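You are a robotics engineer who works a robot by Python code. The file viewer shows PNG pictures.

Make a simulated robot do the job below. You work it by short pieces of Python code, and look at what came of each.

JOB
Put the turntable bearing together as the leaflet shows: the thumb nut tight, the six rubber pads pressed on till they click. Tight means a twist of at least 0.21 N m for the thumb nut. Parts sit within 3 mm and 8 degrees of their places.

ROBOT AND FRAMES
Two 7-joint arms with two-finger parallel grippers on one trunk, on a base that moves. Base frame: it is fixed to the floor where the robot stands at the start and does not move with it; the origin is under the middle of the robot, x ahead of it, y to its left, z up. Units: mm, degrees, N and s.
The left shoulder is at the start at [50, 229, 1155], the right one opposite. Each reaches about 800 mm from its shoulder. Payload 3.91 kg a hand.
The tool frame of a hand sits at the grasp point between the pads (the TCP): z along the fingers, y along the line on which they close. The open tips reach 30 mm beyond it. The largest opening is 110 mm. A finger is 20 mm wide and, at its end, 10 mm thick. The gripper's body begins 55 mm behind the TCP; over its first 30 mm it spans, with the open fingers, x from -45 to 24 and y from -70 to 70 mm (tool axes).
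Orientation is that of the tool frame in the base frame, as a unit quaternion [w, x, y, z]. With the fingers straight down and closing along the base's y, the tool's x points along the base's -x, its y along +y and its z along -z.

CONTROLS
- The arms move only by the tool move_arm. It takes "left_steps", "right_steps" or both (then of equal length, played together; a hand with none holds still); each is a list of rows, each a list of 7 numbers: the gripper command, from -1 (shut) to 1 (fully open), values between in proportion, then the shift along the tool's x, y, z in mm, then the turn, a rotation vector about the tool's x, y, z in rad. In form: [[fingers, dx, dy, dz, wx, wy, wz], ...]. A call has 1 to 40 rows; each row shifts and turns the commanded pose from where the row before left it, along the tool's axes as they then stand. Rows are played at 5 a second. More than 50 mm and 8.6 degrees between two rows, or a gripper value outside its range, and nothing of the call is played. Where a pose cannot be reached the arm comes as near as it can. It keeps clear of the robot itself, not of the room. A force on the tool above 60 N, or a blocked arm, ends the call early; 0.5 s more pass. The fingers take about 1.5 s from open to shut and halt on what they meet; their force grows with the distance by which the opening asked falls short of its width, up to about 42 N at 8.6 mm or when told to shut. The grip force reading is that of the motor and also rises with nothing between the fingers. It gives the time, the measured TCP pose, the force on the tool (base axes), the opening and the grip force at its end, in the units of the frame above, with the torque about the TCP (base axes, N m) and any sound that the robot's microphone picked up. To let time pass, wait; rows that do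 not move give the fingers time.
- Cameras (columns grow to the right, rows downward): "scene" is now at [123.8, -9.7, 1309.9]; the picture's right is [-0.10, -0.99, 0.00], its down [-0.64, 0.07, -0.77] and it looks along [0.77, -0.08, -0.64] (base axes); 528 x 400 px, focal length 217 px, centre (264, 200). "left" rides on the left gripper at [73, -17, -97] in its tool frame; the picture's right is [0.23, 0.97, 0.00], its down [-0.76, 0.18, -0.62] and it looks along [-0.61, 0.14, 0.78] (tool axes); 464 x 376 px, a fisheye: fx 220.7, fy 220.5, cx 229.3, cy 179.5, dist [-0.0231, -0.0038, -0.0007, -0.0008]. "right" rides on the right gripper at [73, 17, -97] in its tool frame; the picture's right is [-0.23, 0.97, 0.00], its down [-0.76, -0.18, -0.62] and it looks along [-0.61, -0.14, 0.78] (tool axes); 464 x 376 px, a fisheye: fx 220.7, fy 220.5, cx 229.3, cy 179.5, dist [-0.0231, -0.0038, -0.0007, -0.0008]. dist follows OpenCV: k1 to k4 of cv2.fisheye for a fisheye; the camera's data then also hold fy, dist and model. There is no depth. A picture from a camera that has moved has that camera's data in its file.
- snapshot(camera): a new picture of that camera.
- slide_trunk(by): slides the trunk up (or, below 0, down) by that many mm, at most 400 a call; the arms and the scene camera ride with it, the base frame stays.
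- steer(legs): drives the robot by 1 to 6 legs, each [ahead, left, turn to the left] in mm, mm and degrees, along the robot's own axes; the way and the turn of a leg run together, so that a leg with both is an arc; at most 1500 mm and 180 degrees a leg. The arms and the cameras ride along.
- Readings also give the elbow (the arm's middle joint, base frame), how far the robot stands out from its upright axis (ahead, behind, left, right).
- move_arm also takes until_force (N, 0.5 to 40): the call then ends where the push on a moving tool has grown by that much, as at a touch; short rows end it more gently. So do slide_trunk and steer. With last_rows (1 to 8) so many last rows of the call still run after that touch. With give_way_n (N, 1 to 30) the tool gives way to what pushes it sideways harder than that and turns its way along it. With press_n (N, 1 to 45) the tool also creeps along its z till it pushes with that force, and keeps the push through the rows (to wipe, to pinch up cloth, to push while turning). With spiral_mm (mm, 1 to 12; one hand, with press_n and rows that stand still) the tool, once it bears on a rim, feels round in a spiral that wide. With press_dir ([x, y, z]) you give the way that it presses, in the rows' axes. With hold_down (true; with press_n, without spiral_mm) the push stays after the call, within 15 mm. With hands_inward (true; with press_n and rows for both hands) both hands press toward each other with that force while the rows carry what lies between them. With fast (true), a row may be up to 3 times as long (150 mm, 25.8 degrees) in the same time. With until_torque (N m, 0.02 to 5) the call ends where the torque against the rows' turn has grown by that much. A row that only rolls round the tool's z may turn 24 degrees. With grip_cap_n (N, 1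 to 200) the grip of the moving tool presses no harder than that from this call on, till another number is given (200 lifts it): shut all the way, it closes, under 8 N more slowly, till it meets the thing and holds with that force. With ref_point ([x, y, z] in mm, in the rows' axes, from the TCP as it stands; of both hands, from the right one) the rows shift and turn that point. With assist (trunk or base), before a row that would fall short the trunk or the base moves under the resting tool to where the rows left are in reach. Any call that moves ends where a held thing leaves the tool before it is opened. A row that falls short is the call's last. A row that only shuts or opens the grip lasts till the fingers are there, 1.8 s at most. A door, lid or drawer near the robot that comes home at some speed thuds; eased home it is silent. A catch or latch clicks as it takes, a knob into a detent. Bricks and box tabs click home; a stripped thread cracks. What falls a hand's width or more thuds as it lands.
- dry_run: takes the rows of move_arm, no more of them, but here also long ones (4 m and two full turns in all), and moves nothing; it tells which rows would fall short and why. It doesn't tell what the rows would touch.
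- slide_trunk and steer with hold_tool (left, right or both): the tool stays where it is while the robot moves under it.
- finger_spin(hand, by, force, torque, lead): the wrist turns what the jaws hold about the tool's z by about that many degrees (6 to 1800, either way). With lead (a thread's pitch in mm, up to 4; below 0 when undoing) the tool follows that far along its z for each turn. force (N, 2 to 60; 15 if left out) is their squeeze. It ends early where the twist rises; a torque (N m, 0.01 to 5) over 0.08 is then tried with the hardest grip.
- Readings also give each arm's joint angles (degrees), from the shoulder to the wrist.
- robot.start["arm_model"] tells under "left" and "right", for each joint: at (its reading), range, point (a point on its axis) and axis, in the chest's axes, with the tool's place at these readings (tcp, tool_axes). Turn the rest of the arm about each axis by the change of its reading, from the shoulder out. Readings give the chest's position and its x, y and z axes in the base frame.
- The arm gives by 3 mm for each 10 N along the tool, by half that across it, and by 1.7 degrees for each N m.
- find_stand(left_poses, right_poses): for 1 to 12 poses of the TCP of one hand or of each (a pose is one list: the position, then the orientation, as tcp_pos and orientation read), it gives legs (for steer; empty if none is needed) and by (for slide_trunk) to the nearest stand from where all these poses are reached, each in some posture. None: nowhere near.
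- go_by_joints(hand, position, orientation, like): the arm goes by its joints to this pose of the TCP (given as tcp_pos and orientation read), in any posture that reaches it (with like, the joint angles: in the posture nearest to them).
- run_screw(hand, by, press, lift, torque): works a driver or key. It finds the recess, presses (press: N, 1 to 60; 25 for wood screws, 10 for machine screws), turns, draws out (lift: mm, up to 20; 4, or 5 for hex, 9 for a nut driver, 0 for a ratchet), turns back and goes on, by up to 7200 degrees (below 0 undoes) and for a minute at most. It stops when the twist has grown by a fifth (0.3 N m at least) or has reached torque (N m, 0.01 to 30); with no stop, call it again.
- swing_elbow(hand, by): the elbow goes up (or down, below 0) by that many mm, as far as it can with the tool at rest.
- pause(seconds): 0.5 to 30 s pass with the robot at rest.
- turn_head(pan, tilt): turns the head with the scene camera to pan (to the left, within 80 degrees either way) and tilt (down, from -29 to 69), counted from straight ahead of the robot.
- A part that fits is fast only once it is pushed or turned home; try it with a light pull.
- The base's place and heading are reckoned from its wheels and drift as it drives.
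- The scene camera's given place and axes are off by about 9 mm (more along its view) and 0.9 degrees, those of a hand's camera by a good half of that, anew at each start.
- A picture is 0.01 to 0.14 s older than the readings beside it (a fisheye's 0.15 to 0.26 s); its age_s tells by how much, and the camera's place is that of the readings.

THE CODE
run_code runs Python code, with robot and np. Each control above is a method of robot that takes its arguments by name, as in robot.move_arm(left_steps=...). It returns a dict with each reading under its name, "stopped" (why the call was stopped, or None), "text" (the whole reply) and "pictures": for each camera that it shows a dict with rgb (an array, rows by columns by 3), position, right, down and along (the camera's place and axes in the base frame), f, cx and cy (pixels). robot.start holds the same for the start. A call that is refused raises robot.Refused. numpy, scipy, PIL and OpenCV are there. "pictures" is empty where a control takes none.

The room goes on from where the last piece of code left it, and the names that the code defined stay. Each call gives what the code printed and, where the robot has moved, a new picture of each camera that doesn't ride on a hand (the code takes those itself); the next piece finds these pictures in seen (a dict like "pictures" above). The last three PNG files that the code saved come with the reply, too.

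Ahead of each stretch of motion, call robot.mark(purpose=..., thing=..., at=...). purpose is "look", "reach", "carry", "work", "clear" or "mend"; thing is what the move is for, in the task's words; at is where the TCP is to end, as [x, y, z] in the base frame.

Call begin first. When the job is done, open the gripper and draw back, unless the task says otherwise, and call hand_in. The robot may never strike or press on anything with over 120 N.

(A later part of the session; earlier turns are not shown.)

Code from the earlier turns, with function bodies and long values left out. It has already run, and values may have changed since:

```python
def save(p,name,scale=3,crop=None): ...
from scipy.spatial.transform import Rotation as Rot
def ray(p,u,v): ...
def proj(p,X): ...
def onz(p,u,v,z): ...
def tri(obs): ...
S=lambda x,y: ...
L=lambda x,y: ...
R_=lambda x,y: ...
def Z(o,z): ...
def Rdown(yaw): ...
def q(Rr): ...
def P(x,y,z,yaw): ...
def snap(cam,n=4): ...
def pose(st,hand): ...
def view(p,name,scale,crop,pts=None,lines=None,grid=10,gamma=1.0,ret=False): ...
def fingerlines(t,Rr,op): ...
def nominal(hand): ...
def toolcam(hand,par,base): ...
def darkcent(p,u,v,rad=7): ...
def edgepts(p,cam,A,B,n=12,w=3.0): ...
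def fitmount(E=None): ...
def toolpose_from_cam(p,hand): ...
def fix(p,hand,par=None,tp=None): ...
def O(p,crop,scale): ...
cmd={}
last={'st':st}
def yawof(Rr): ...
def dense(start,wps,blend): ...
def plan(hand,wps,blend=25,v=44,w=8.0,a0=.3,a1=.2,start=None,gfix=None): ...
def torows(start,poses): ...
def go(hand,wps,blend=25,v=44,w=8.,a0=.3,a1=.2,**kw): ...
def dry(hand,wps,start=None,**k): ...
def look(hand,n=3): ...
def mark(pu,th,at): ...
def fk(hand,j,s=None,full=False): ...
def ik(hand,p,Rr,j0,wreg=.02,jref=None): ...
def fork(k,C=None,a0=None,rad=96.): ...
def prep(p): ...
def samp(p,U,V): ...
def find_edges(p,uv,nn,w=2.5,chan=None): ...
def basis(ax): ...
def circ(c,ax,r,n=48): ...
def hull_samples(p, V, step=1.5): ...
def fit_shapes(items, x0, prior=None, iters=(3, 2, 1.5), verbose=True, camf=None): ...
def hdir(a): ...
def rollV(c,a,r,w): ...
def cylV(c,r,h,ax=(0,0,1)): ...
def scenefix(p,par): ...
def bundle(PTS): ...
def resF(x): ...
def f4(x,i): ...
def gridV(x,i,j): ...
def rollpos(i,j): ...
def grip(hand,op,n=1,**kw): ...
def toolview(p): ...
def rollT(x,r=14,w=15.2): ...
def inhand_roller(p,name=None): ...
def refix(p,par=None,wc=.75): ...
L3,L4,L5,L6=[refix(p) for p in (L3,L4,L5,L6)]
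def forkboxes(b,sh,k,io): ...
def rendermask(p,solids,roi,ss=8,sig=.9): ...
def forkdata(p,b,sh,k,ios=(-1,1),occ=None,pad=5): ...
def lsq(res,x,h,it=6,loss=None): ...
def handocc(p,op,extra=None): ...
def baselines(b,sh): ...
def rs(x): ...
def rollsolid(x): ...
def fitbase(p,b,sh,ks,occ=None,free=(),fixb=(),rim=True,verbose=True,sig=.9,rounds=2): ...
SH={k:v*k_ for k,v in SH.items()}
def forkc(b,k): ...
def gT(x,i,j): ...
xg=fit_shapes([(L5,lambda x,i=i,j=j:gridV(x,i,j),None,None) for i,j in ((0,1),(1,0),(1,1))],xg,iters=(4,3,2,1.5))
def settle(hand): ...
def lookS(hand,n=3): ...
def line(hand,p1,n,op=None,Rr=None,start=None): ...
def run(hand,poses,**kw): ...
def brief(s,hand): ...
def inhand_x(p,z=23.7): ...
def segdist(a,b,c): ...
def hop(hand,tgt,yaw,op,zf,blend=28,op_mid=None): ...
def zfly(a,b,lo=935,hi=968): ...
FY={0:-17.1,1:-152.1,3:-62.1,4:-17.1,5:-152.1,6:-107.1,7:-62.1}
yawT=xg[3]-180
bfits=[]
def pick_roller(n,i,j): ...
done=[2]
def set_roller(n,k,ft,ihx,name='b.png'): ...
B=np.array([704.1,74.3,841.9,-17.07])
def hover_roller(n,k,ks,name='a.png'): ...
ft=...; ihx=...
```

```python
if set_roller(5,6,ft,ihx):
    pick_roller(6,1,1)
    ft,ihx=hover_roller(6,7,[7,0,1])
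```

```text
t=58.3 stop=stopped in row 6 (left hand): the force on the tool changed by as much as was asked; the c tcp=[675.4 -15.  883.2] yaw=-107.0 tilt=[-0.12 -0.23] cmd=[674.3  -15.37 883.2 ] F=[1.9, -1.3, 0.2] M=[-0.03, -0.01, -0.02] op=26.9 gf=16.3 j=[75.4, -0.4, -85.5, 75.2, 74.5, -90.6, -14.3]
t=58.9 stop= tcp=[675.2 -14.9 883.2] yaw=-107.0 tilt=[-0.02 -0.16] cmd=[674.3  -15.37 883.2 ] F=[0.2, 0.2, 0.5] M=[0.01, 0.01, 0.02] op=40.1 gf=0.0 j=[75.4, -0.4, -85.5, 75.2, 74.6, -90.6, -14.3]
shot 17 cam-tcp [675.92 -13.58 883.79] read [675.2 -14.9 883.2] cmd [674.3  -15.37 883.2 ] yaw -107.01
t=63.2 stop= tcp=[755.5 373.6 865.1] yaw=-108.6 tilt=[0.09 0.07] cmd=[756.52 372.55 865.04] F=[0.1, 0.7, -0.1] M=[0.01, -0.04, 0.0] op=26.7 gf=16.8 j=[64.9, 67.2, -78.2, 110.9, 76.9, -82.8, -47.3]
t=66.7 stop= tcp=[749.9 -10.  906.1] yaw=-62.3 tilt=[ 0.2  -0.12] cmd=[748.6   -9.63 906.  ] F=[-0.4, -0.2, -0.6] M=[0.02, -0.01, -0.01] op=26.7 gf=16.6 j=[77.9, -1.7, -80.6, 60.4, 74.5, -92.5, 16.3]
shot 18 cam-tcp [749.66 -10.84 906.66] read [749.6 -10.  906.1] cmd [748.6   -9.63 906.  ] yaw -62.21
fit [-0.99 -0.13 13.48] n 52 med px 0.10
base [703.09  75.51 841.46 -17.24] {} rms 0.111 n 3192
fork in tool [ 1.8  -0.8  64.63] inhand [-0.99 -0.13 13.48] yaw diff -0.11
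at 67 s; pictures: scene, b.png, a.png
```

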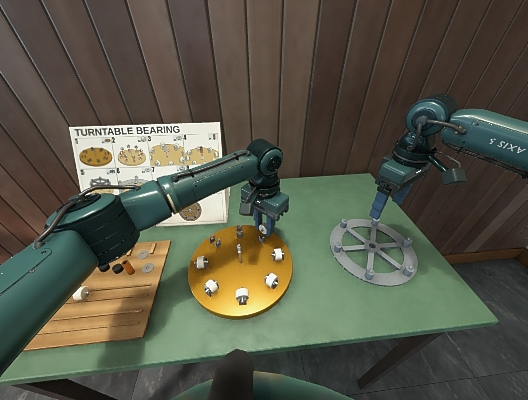

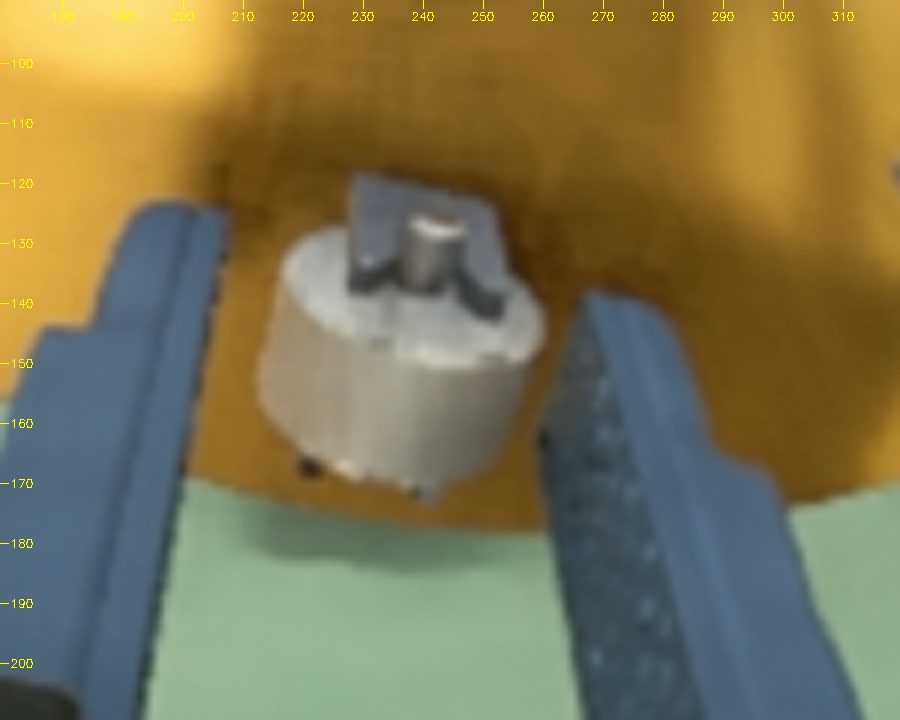

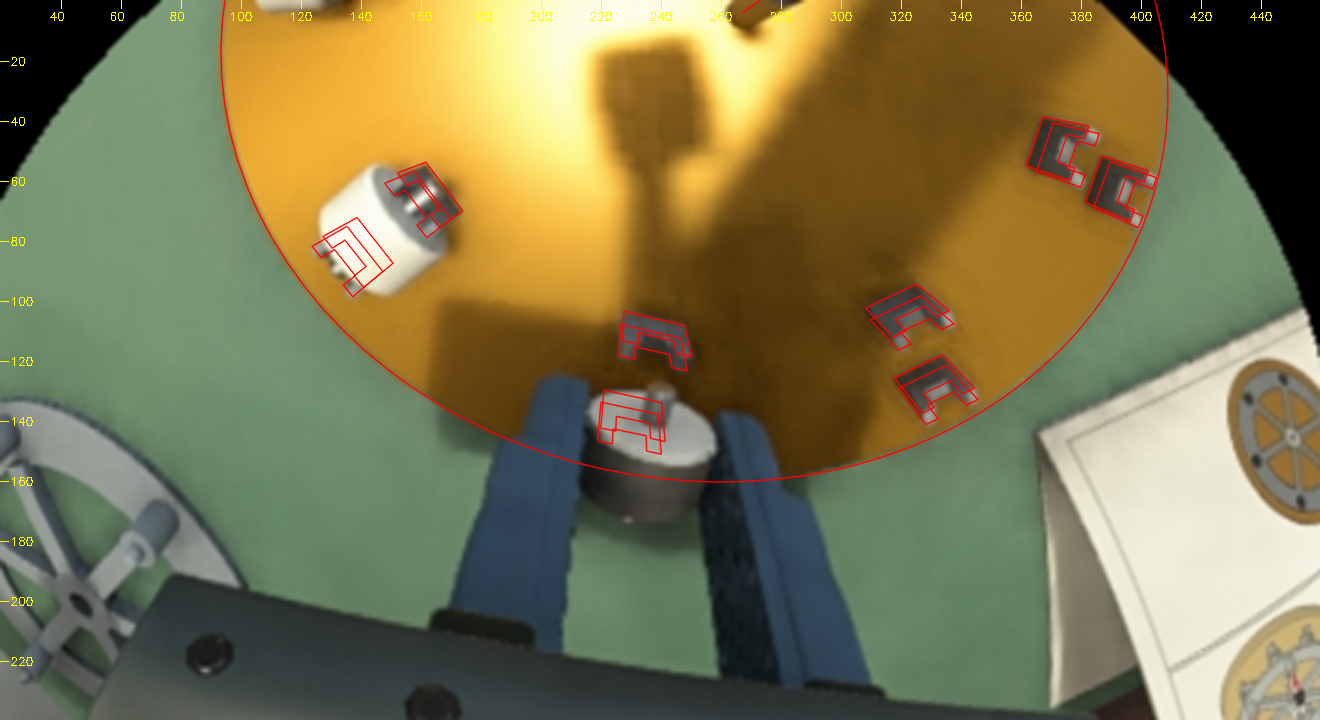

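```python
if set_roller(6,7,ft,ihx):
    pick_roller(7,2,1)
    LT7=refix(look('left'),wc=.4); view(LT7,'c.png',3,(20,0,460,240),grid=20)
    ft,ihx=hover_roller(7,0,[0,1])
```

```text
t=68.8 stop= tcp=[747.4  -8.2 881.3] yaw=-62.3 tilt=[ 0.29 -0.18] cmd=[746.7   -7.49 880.8 ] F=[0.3, 0.6, -0.4] M=[0.0, 0.01, -0.02] op=26.7 gf=16.6 j=[75.5, -1.3, -81.6, 60.8, 72.9, -90.5, 16.4]
t=69.4 stop= tcp=[747.1  -8.4 881.1] yaw=-62.3 tilt=[-0.1   0.06] cmd=[746.7   -7.49 880.8 ] F=[0.5, 1.1, -0.8] M=[-0.02, -0.02, 0.03] op=39.8 gf=0.1 j=[75.4, -1.1, -81.4, 60.9, 72.9, -90.4, 16.4]
shot 19 cam-tcp [747.13  -7.3  882.09] read [747.1  -8.4 881.1] cmd [746.7   -7.49 880.8 ] yaw -62.12
t=73.9 stop= tcp=[774.6 430.3 865.1] yaw=-108.6 tilt=[-0.07  0.09] cmd=[775.49 429.47 865.04] F=[-0.1, -0.2, -0.6] M=[-0.01, -0.01, -0.01] op=26.7 gf=17.2 j=[63.9, 73.1, -77.1, 106.0, 79.4, -80.5, -57.9]
shot 20 cam-tcp [775.56 429.77 864.76] read [774.6 430.3 865.1] cmd [775.49 429.47 865.04] yaw -108.54
t=77.8 stop= tcp=[795.   46.6 906.7] yaw=-17.0 tilt=[-0.13 -0.1 ] cmd=[794.91  46.41 906.  ] F=[-0.1, -0.4, -0.3] M=[0.01, -0.02, 0.03] op=26.7 gf=16.7 j=[76.4, 7.4, -77.4, 63.8, 73.1, -93.4, 55.2]
shot 21 cam-tcp [795.06  46.44 906.48] read [794.9  46.5 906.8] cmd [794.91  46.41 906.  ] yaw -16.86
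fit [-0.3   0.05 13.49] n 55 med px 0.30
base [703.82  74.32 841.77 -17.42] {} rms 0.122 n 1957
fork in tool [ 0.31 -0.65 64.39] inhand [-0.3   0.05 13.49] yaw diff -0.36
at 78 s; pictures: scene, b.png, c.png, a.png
```

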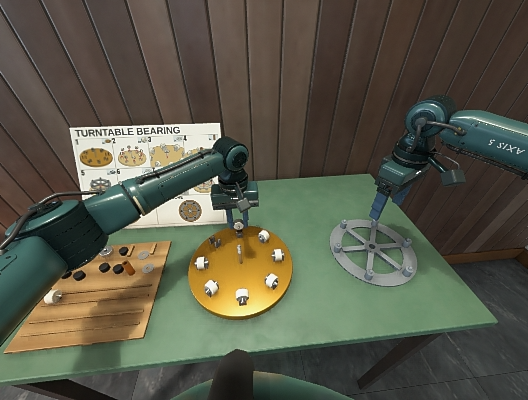

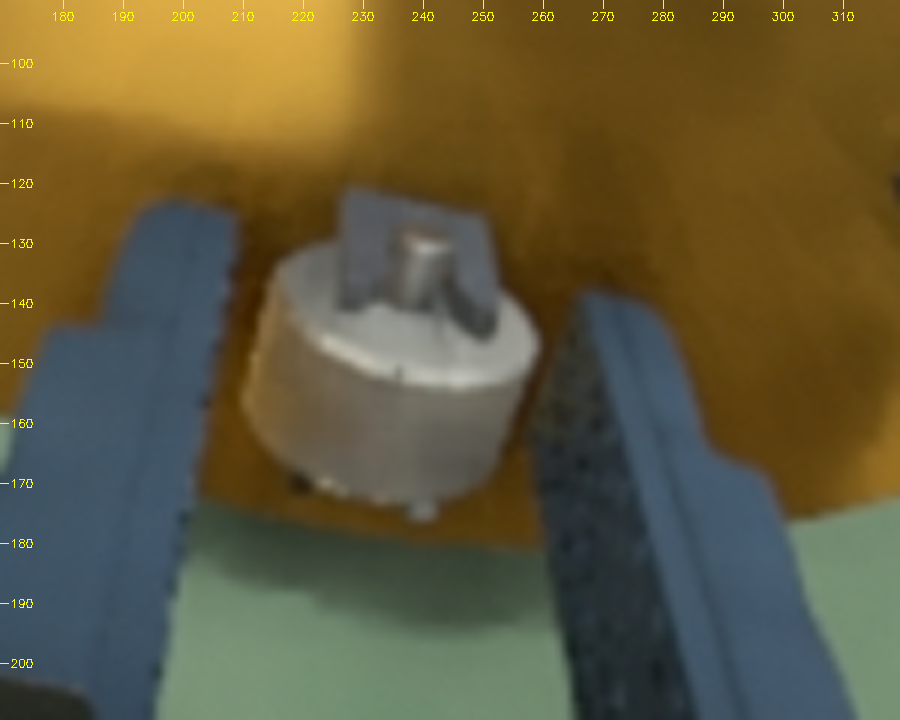

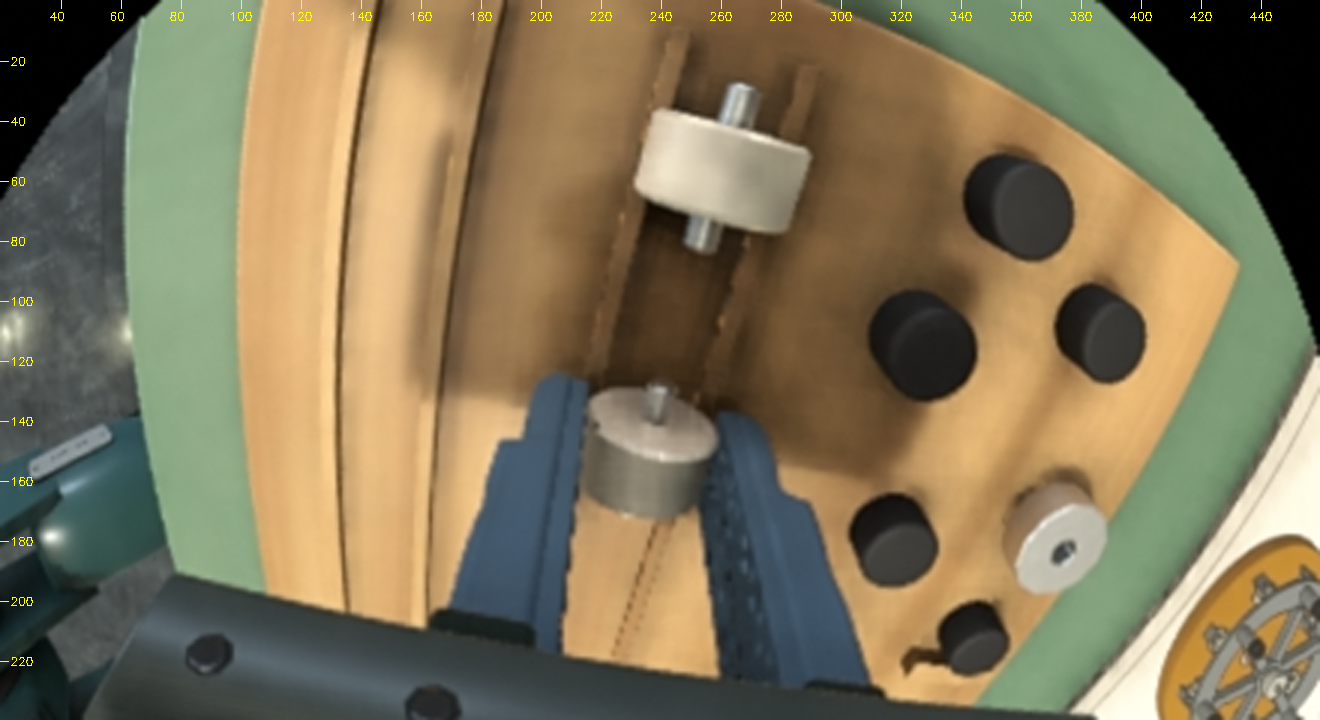

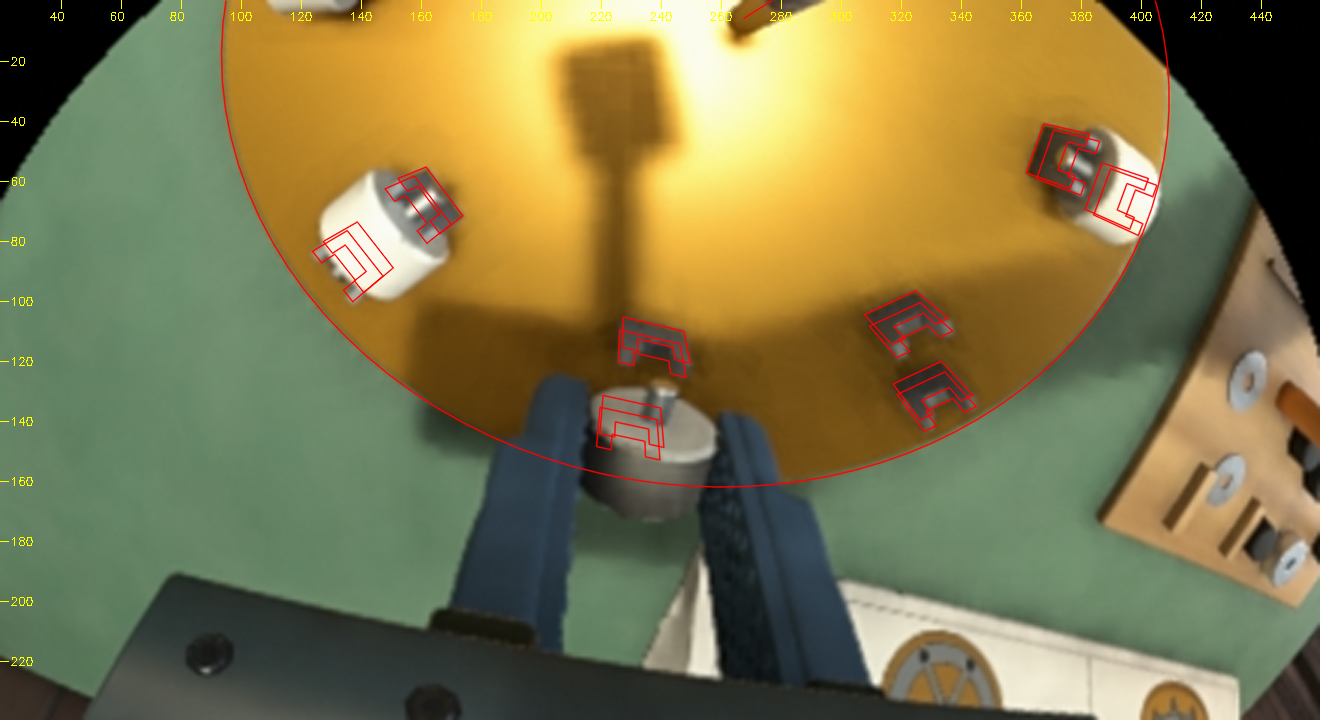

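```python
if set_roller(7,0,ft,ihx):
    pick_roller(8,3,1)
    LT8=refix(look('left'),wc=.4); view(LT8,'c.png',5,(260,60,460,240),grid=20)
    ft,ihx=hover_roller(8,1,[1])
```

```text
t=80.3 stop=stopped in row 6 (left hand): the force on the tool changed by as much as was asked; the c tcp=[793.7  45.  884.3] yaw=-17.0 tilt=[-0.13 -0.1 ] cmd=[794.13  45.92 884.3 ] F=[0.1, -0.4, 0.7] M=[0.0, -0.01, 0.01] op=26.7 gf=16.9 j=[74.3, 7.0, -78.1, 62.9, 71.6, -91.4, 54.7]
t=80.8 stop= tcp=[793.7  45.  884.3] yaw=-17.0 tilt=[-0.13 -0.1 ] cmd=[794.13  45.92 884.3 ] F=[0.1, 1.1, 0.6] M=[-0.01, -0.01, 0.05] op=40.0 gf=0.1 j=[74.3, 7.0, -78.1, 62.8, 71.6, -91.4, 54.7]
shot 22 cam-tcp [794.3   47.08 884.69] read [793.7  45.  884.3] cmd [794.13  45.92 884.3 ] yaw -16.90
t=85.2 stop= tcp=[795.  486.3 866.2] yaw=-108.6 tilt=[ 0.23 -0.12] cmd=[794.45 486.4  865.04] F=[0.0, 0.1, -0.3] M=[0.03, -0.02, 0.05] op=27.1 gf=16.8 j=[62.2, 77.5, -75.3, 99.5, 81.9, -78.6, -68.8]
shot 23 cam-tcp [796.61 487.07 865.23] read [795.  486.3 866.2] cmd [794.45 486.4  865.04] yaw -108.48
t=88.4 stop= tcp=[787.7 117.5 905.5] yaw=-152.2 tilt=[ 0.03 -0.11] cmd=[788.03 118.8  906.  ] F=[-0.9, 0.0, -0.6] M=[0.0, 0.0, 0.03] op=27.1 gf=16.6 j=[76.6, 21.9, -80.4, 81.0, 76.9, -92.5, -76.6]
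shot 24 cam-tcp [788.49 119.52 905.1 ] read [787.5 117.5 905.7] cmd [788.03 118.8  906.  ] yaw -152.10
fit [-0.3  -0.34 13.14] n 68 med px 0.20
base [704.2   75.96 841.77 -17.19] {} rms 0.129 n 627
fork in tool [ 0.87 -1.29 64.08] inhand [-0.3  -0.34 13.14] yaw diff -0.07
at 89 s; pictures: scene, b.png, c.png, a.png
```

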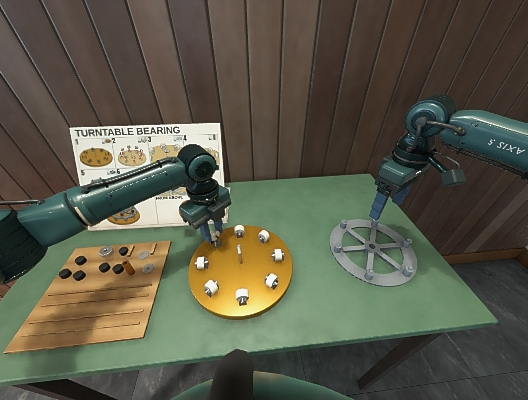

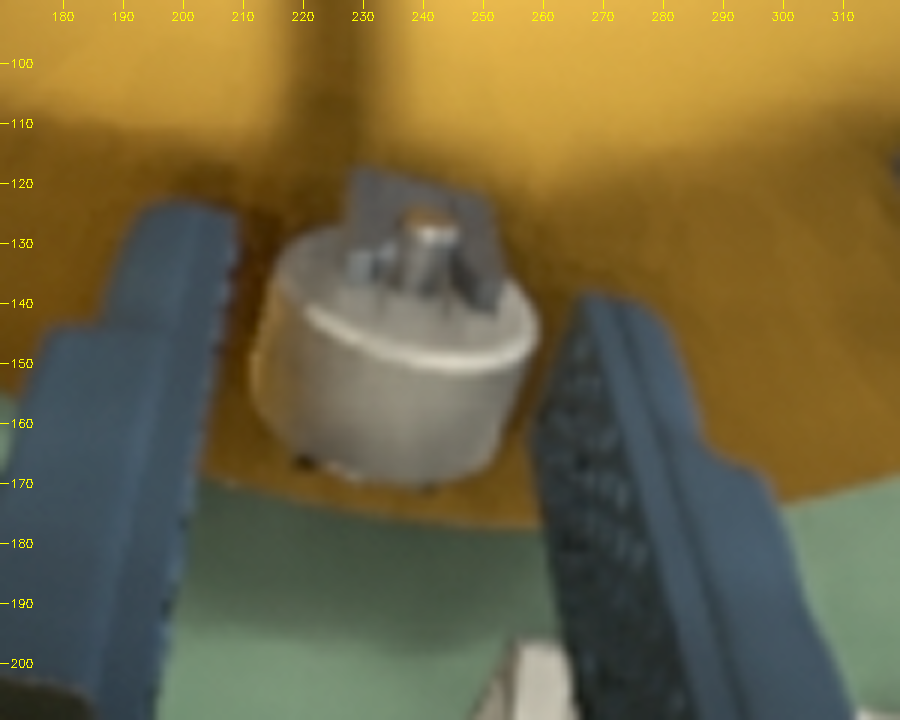

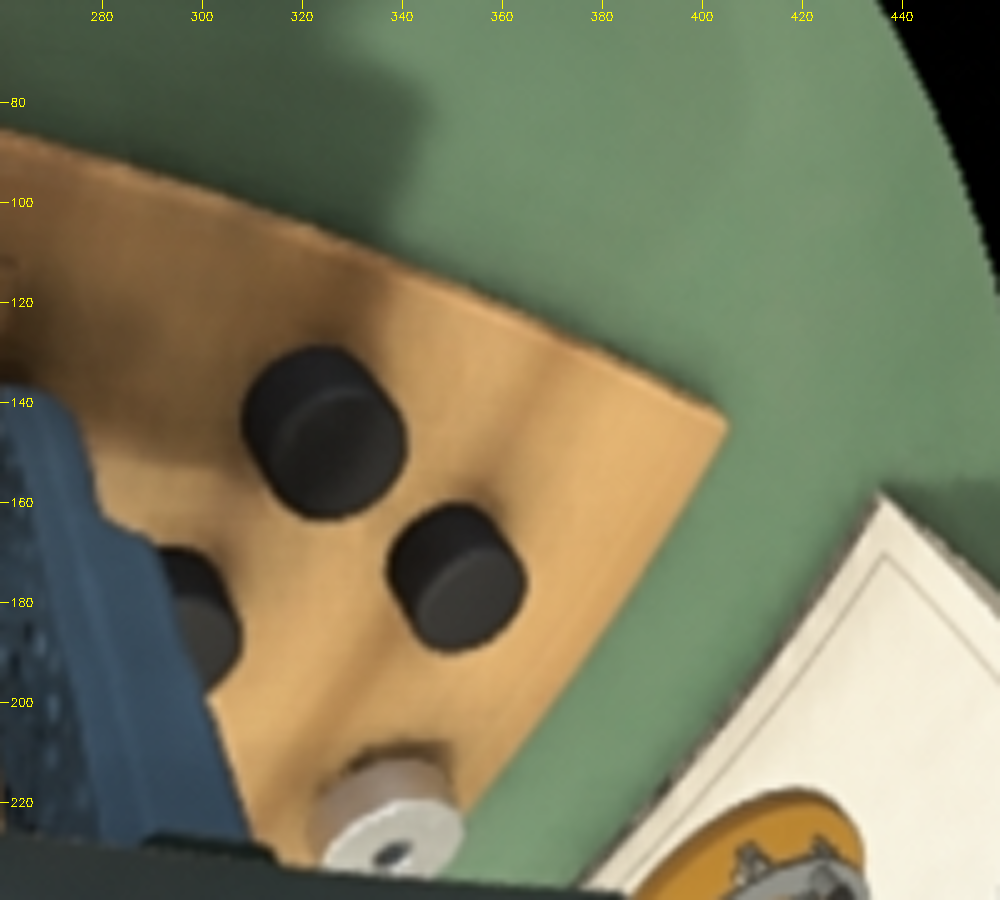

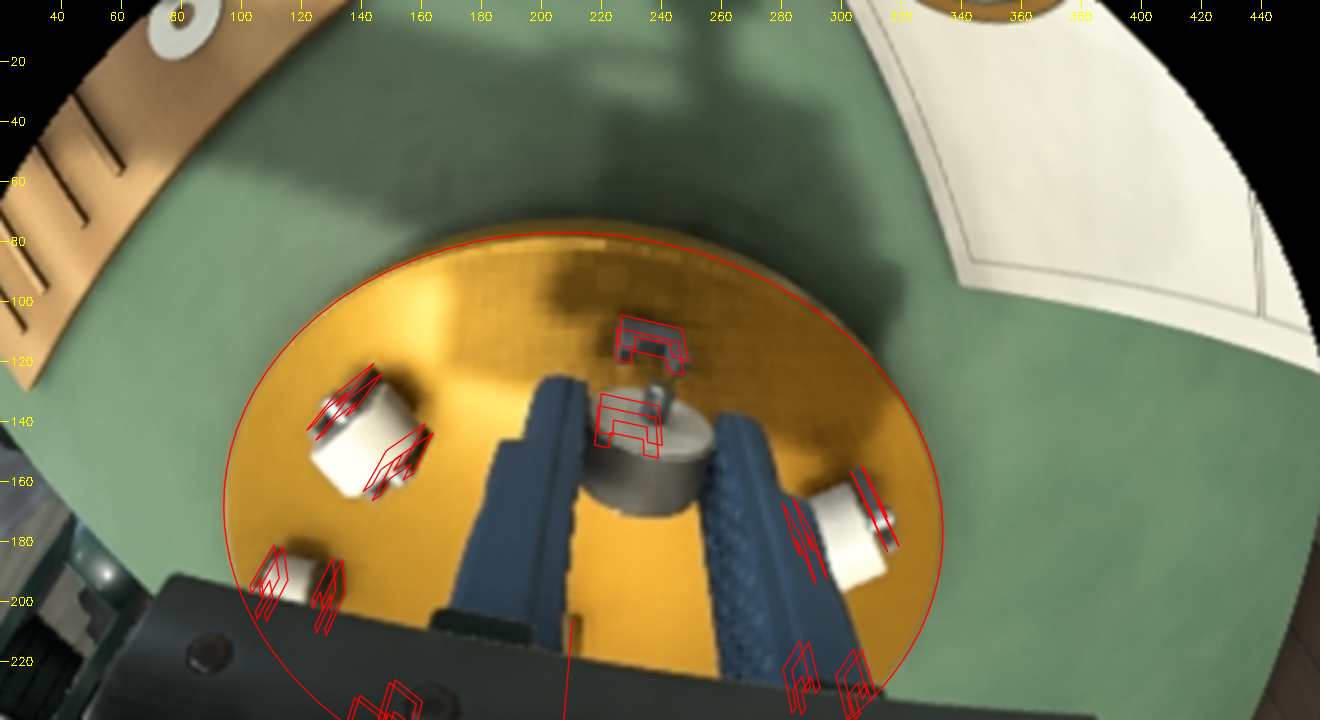

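```python
ft[1]=-.9
set_roller(8,1,ft,ihx)
# which pose estimate is best?
for k,p,b in bfits:
    t1,_=toolpose_from_cam(p['raw'],'left'); t2,_=pose(p['st'],'left'); t3=fk('left',p['st']['left_joint angles'],p['st'])[0]
    true=p['t']+(np.array([703.9,74.6,841.9])-b[:3]); print(k,'cmd',p['cmd'][0]-true,'cam',t1-true,'read',t2-true,'fk',t3-true)
```

```text
t=90.9 stop=stopped in row 6 (left hand): the force on the tool changed by as much as was asked; the c tcp=[788.6 119.7 881.3] yaw=-152.2 tilt=[ 0.03 -0.11] cmd=[788.8  119.84 881.3 ] F=[-0.8, 0.9, -0.3] M=[0.01, 0.0, -0.03] op=27.1 gf=17.2 j=[74.4, 21.8, -81.2, 80.0, 75.2, -90.3, -77.4]
t=91.4 stop= tcp=[789.  119.9 881.5] yaw=-152.1 tilt=[ 0.03 -0.11] cmd=[788.8  119.84 881.3 ] F=[-0.5, 0.1, 0.0] M=[0.03, -0.03, -0.02] op=39.5 gf=0.1 j=[74.3, 21.8, -81.2, 80.0, 75.1, -90.2, -77.4]
shot 25 cam-tcp [788.94 119.86 880.8 ] read [789.  119.9 881.5] cmd [788.8  119.84 881.3 ] yaw -152.12
3 cmd [ 0.09 -0.35  0.91] cam [ 0.16  0.22 -1.43] read [-0.49 -0.17  0.61] fk [-0.74  0.45  0.35]
4 cmd [ 0.53 -0.91  0.01] cam [ 1.26  0.64 -0.42] read [ 0.15 -0.2   1.21] fk [-0.35  0.42 -0.27]
5 cmd [ 0.17 -1.14 -0.35] cam [ 0.39  0.71 -1.48] read [ 0.31 -0.54 -0.35] fk [ 0.5  -0.41  0.54]
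6 cmd [-0.95  0.13  0.45] cam [1.21 1.94 0.49] read [0.93 0.25 0.75] fk [ 0.2  -0.32 -0.06]
7 cmd [-1.07  1.11 -0.53] cam [-0.01 -0.1   0.12] read [-0.07  0.74 -0.43] fk [-0.65 -0.8  -0.57]
0 cmd [-0.1  -0.29 -0.29] cam [ 0.05 -0.26  0.19] read [-0.11 -0.2   0.51] fk [-0.02  0.69  0.48]
1 cmd [0.31 1.43 0.02] cam [ 0.77  2.15 -0.88] read [-0.23  0.13 -0.28] fk [-0.01  1.59  0.37]
at 91 s; pictures: scene, b.png
```

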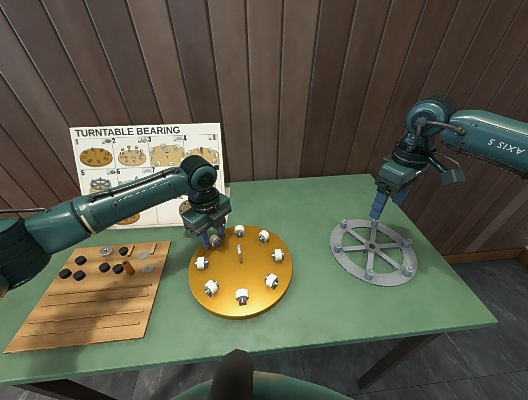

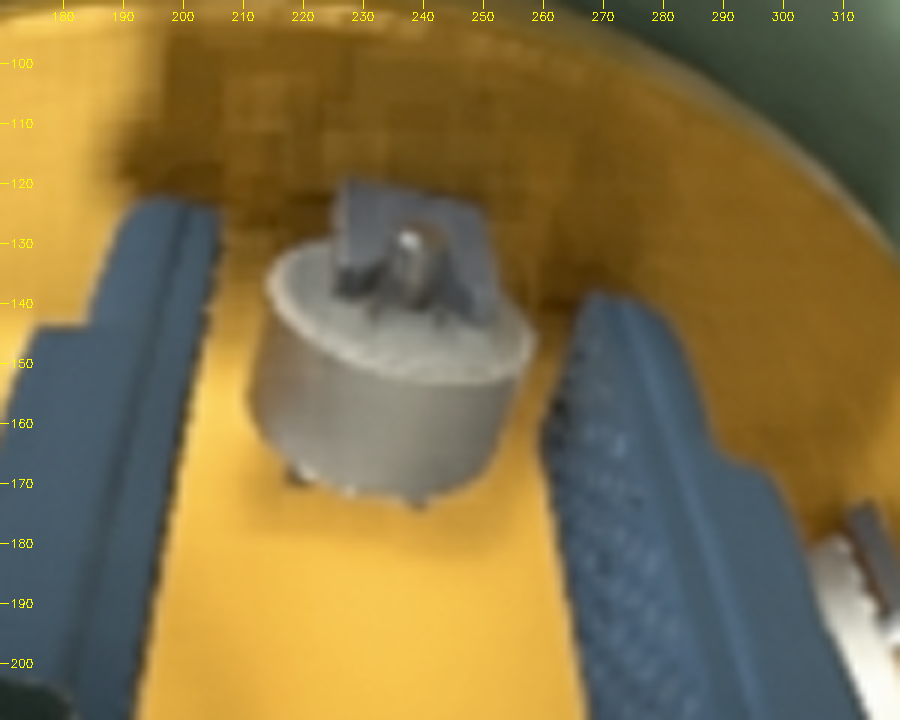

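```python
LH0=[p for k,p,b in bfits if k==0][0]
L5=refix(L5,wc=.4)
TZ=827.3
def cylfit(views,x0,fixbot=True,chan=None,keep=None,iters=(4,3,2,1.5)):
    # x: cx,cy,ztop,r,(zbot)
    vf=(lambda x:cylV(x[:3],x[3],x[2]-TZ)) if fixbot else (lambda x:cylV(x[:3],x[3],x[2]-x[4]))
    return fit_shapes([(p,vf,chan,keep) for p in views],x0,iters=iters)
pads0=[onz(L5,*proj(L5,[820,362,841]),841)[:2],(839,393),onz(LT7,320.5,183,841)[:2],onz(LT7,346,215,841)[:2],onz(LT7,330,120,841)[:2],onz(LT7,364,73,841)[:2],onz(LT7,390,114,841)[:2]]
print(np.array(pads0))
print('two-view pads')
for c in (pads0[5],pads0[6]): cylfit([LT7,LT8],[c[0],c[1],841,10,827],False,(-.6,-.6,-.6) if False else None)
cylfit([LT7,L5,L4],[*pads0[2],841,10,827],False)
print('washer1'); w1=cylfit([L5],[794,294,829.5,13],chan=(0,0,-1),keep=None,iters=(6,4,3,2))
print('sleeve'); sl=cylfit([L5],[798,331,869,7.5],iters=(6,4,3,2))
view(L5,'a.png',7,(330,60,464,220),lines=[cylV(w1[:3],w1[3],2)[:48],cylV(sl[:3],sl[3],sl[2]-TZ)[:48],cylV(sl[:3],sl[3],sl[2]-TZ)[48:]])
view(LH0,'b.png',10,(380,105,464,210))
```

```text
[[820.   362.  ]
 [839.   393.  ]
 [836.88 396.86]
 [871.05 356.1 ]
 [836.02 447.51]
 [857.05 479.92]
 [884.85 453.71]]
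two-view pads
fit [857.63 481.42 840.23  10.78 827.63] n 149 med px 0.20
fit [886.8  453.45 840.48  10.75 828.05] n 128 med px 0.20
fit [837.25 393.93 840.12  10.78 828.26] n 172 med px 0.31
washer1
fit [795.55 292.67 827.83  13.96] n 53 med px 0.10
sleeve
fit [798.3  331.94 866.25   7.89] n 85 med px 0.09
at 91 s; pictures: a.png, b.png
```

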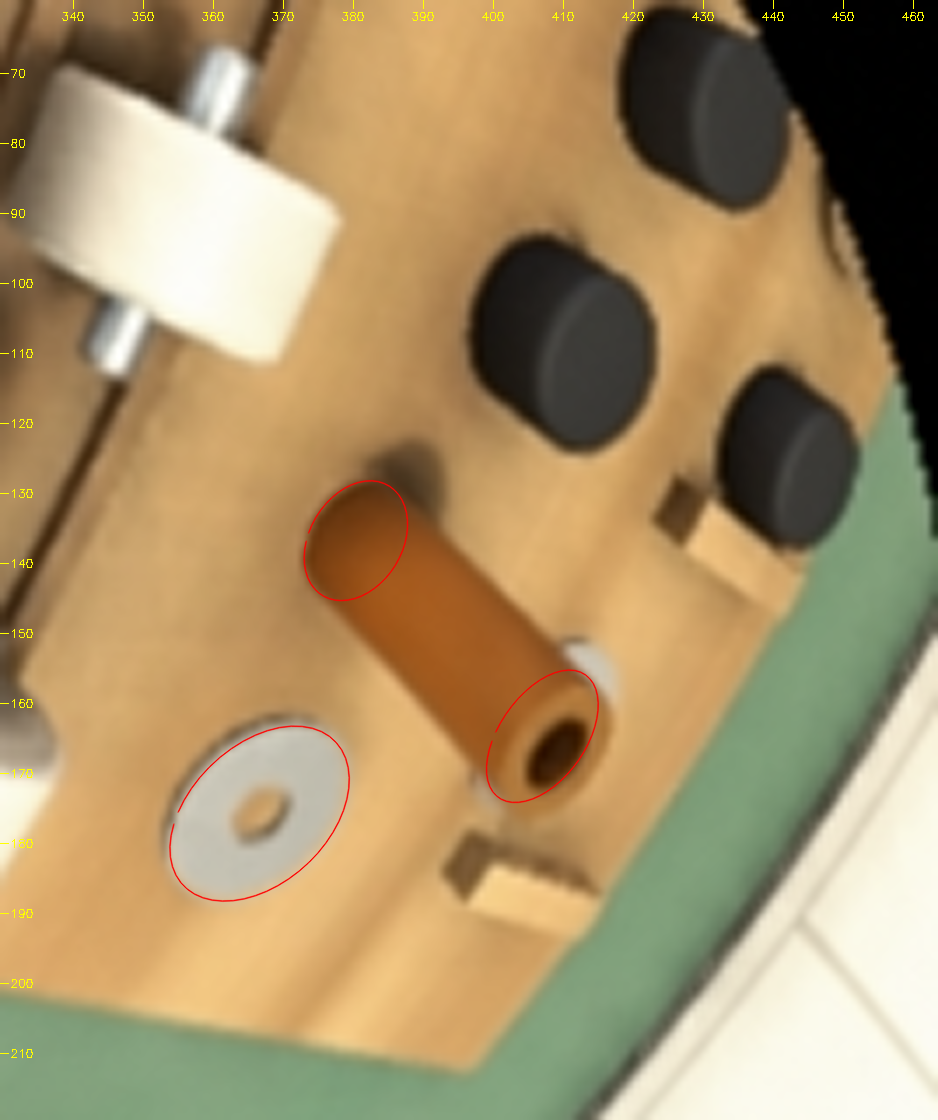

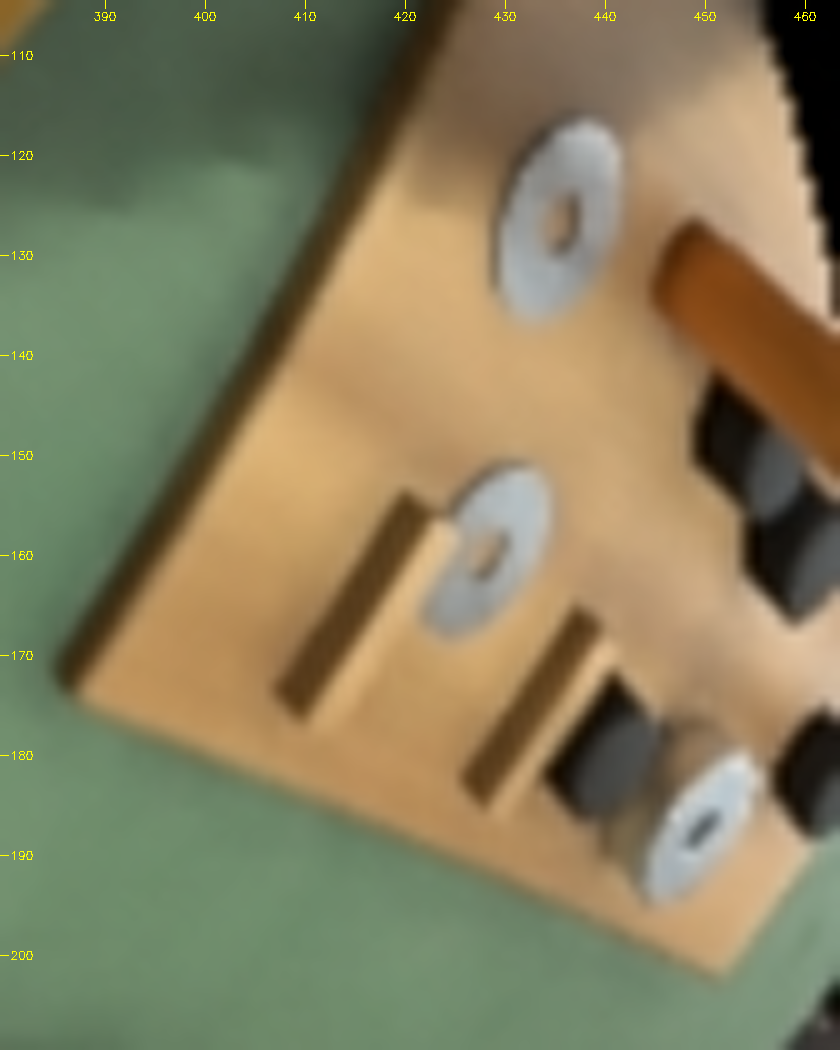

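```python
def besttp(s,hand,c=None,p=None):
    t2,R2_=pose(s,hand); t3,R3_=fk(hand,s[hand+'_joint angles'],s)
    T=[t2,t3]; w=[.55,.2]; Rs=[R2_,R3_]; wr=[1,1]
    if c is not None: T.append(c[0]); w.append(.15); Rs.append(c[1]); wr.append(.5)
    if p is not None:
        t1,R1=toolpose_from_cam(p,hand); T.append(t1); w.append(.1); Rs.append(R1); wr.append(1)
    return np.average(T,0,w),Rot.concatenate(Rs).mean(wr)
def refix(p,par=None,wc=None):
    o=fix(p['raw'],p['hand'],par,besttp(p['st'],p['hand'],p['cmd'],p['raw']))
    for k in ('cmd','st','spl'):
        if k in p: o[k]=p[k]
    return o
B=np.array([703.9,74.6,841.9,-17.25])
W1=np.array([795.3,293.2])
mark('reach','first washer',np.r_[W1,858])
run('left',hop('left',np.r_[W1,865],yawT,38,930))
run('left',line('left',np.r_[W1,854],4),until_force=2.5)
p=lookS('left'); brief(last['st'],'left'); LW=p
view(p,'a.png',8,(170,90,340,220),gamma=.8)
```

```text
t=94.1 stop= tcp=[796.5 293.6 865.2] yaw=-108.4 tilt=[-0.07  0.09] cmd=[795.3 293.2 865. ] F=[-0.1, -0.7, -0.4] M=[-0.01, -0.03, 0.0] op=38.9 gf=0.0 j=[66.8, 50.3, -76.0, 98.0, 75.1, -87.9, -44.6]
t=95.5 stop=stopped in row 4 (left hand): the force on the tool changed by as much as was asked; the c tcp=[795.2 292.7 857.9] yaw=-108.4 tilt=[-0.07  0.09] cmd=[795.3 293.2 857.9] F=[-0.4, 0.7, 0.0] M=[-0.02, 0.0, 0.01] op=38.9 gf=0.1 j=[66.0, 50.1, -76.3, 97.7, 74.4, -87.1, -44.6]
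shot 26 cam-tcp [796.11 293.63 858.34] read [795.2 292.7 857.9] cmd [795.3 293.2 857.9] yaw -108.40
t=96.0 stop= tcp=[795.2 292.7 857.9] yaw=-108.4 tilt=[-0.07  0.09] cmd=[795.3 293.2 857.9] F=[0.6, -0.1, 0.8] M=[0.02, 0.0, -0.03] op=38.9 gf=0.0 j=[66.0, 50.1, -76.2, 97.7, 74.4, -87.1, -44.6]
at 96 s; pictures: scene, a.png
```

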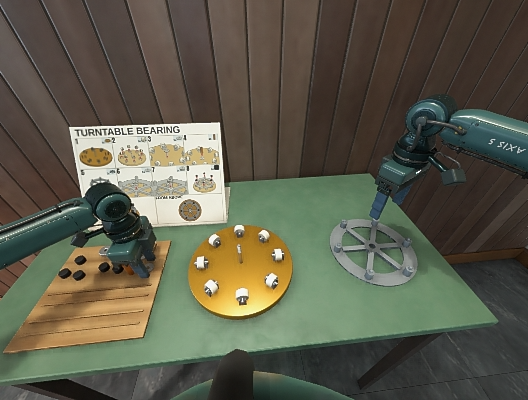

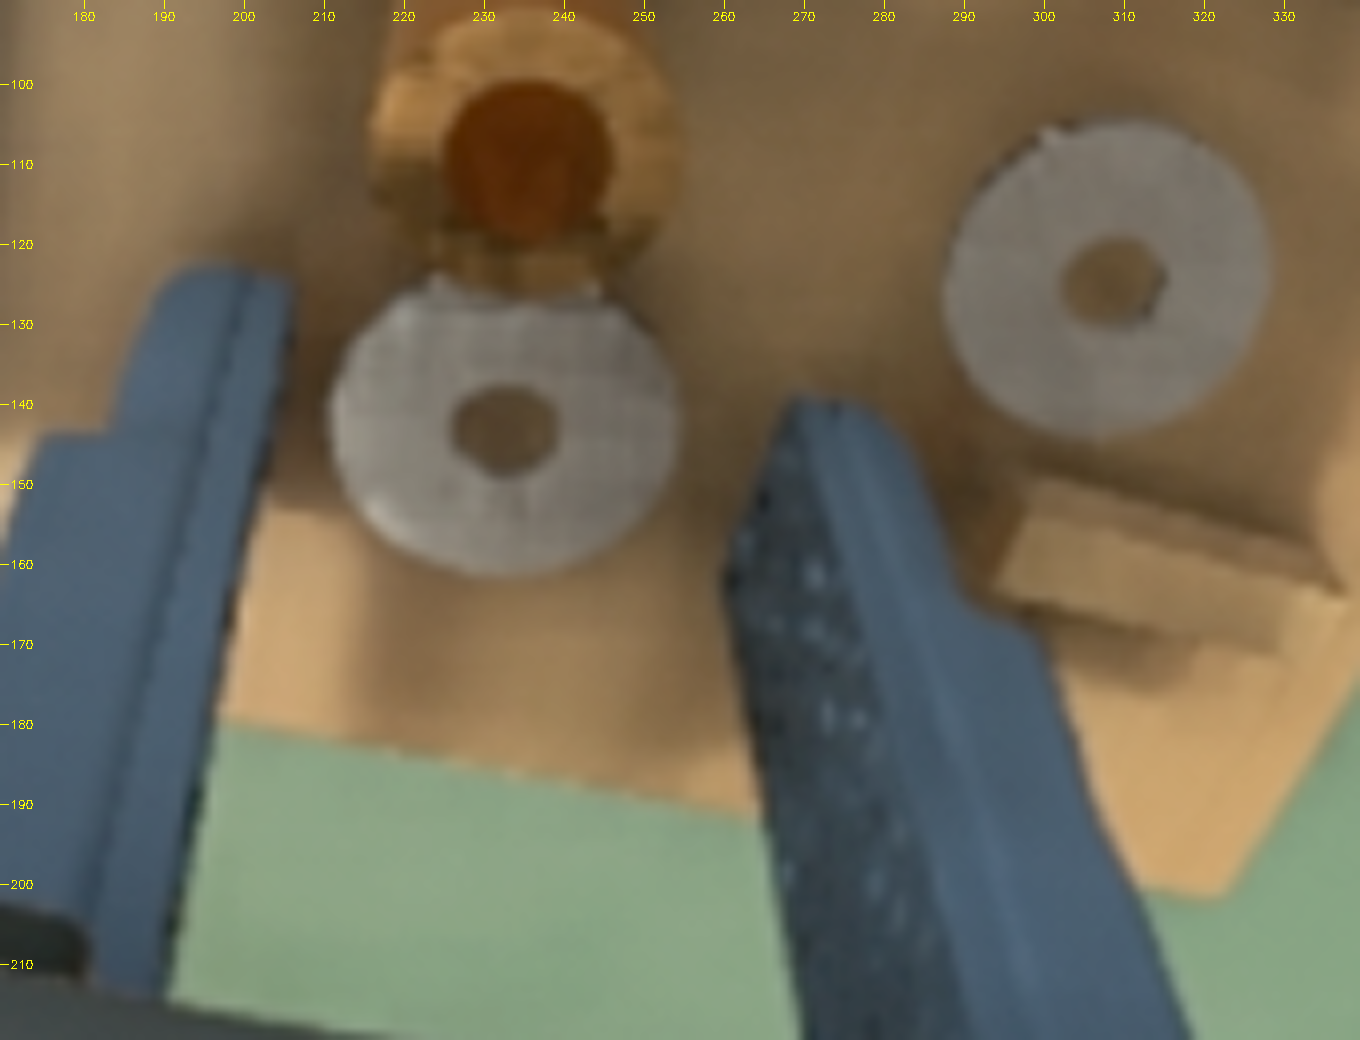

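```python
c=cmd['left']; ps=[[c[0]-[0,0,.4],c[1],38.],[c[0]-[0,0,.4],c[1],23.]]
run('left',ps)
LW2=refix(look('left'))
def circfit(p,x0,z,rs,chans,keep=None,iters=(4,3,2,1.5)):
    # concentric flat circles at height z in p's frame; x=(cx,cy,r0,r1..)
    return fit_shapes([(p,lambda x,i=i:circ([x[0],x[1],z],[0,0,1],x[2+i],96)[:-1],chans[i],keep) for i in range(len(rs))],np.r_[x0,rs],iters=iters)
cw=toolview(LW2)
xw=circfit(cw,[1,0],28.4,[14,4.2],[None,None])
view(cw,'a.png',10,(190,105,290,190),lines=[circ([xw[0],xw[1],28.4],[0,0,1],r_) for r_ in xw[2:]],gamma=.8)
w2=circfit(LW,[844.5,302],829.5,[14,4.2],[None,None]); 
slv=circfit(LW,[798.3,332],868,[8,4.3],[None,None])
```

```text
t=96.7 stop= tcp=[795.3 292.8 857.9] yaw=-108.4 tilt=[-0.07  0.09] cmd=[795.3 293.2 857.5] F=[0.1, -0.6, 0.8] M=[-0.04, 0.05, 0.01] op=25.4 gf=11.0 j=[66.0, 50.1, -76.2, 97.7, 74.4, -87.1, -44.6]
shot 27 cam-tcp [796.22 293.73 858.34] read [795.3 292.8 857.9] cmd [795.3 293.2 857.5] yaw -108.39
fit [ 1.42 -1.32 13.99  4.29] n 98 med px 0.18
fit [843.66 304.9   13.92   4.35] n 110 med px 0.11
fit [798.12 331.87   8.04   4.39] n 105 med px 0.15
at 97 s; pictures: scene, a.png
```

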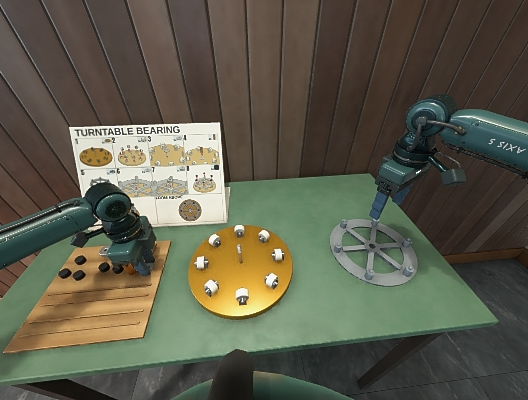

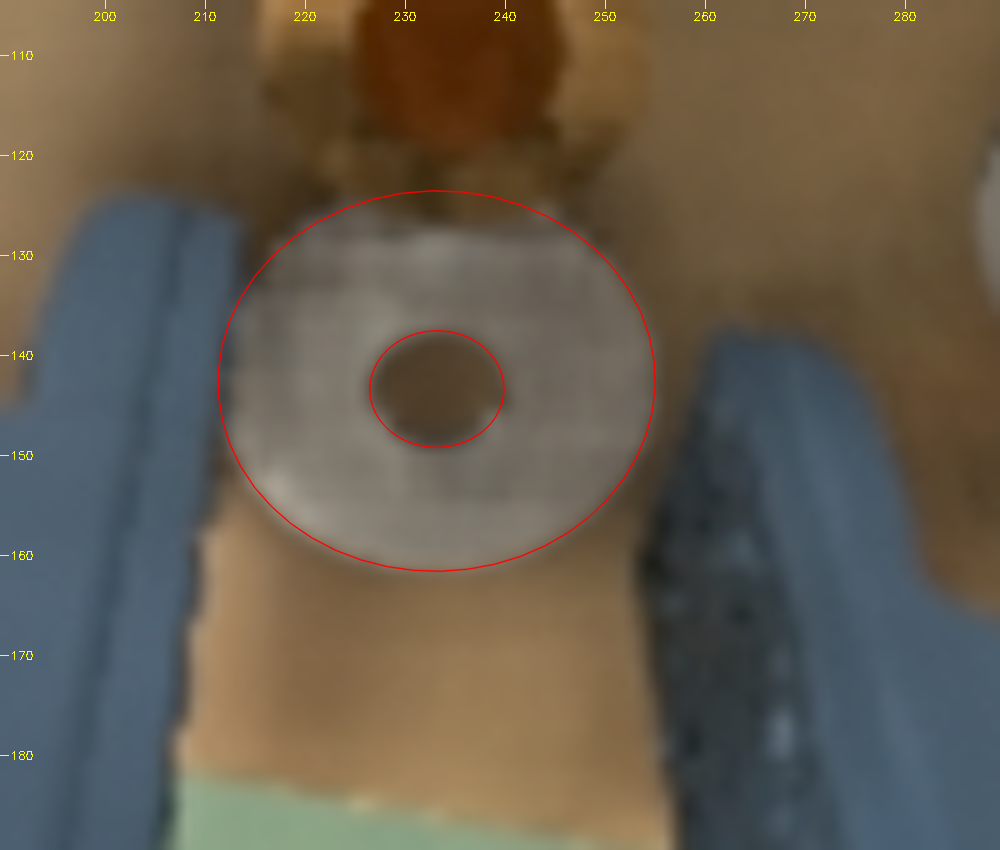

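```python
PT=908.
tgt=np.r_[B[:2],PT+30+8]+Rdown(yawT).apply([-1.4,0,0])
mark('carry','first washer',np.r_[tgt[:2],873])
run('left',hop('left',tgt,yawT,23,962,blend=30))
LP=lookS('left'); brief(last['st'],'left')
view(LP,'a.png',3,(20,0,460,240),lines=baselines(B,SH),grid=20); view(LP,'b.png',10,(190,70,290,190),gamma=.8)
```

```text
t=99.3 stop= tcp=[703.2  72.  946.1] yaw=-108.4 tilt=[-0.07  0.09] cmd=[703.46  73.27 946.  ] F=[-0.1, 0.2, 1.0] M=[-0.02, 0.02, 0.02] op=25.4 gf=11.0 j=[76.1, 15.4, -75.8, 92.0, 76.9, -100.6, -16.9]
shot 28 cam-tcp [704.11  73.81 945.85] read [703.1  72.2 946.2] cmd [703.46  73.27 946.  ] yaw -108.34
t=99.8 stop= tcp=[703.1  72.2 946.2] yaw=-108.4 tilt=[-0.07  0.09] cmd=[703.46  73.27 946.  ] F=[0.6, -1.2, 0.7] M=[-0.01, 0.01, -0.01] op=25.4 gf=11.2 j=[76.1, 15.4, -75.8, 92.1, 76.9, -100.6, -17.0]
at 100 s; pictures: scene, a.png, b.png
```

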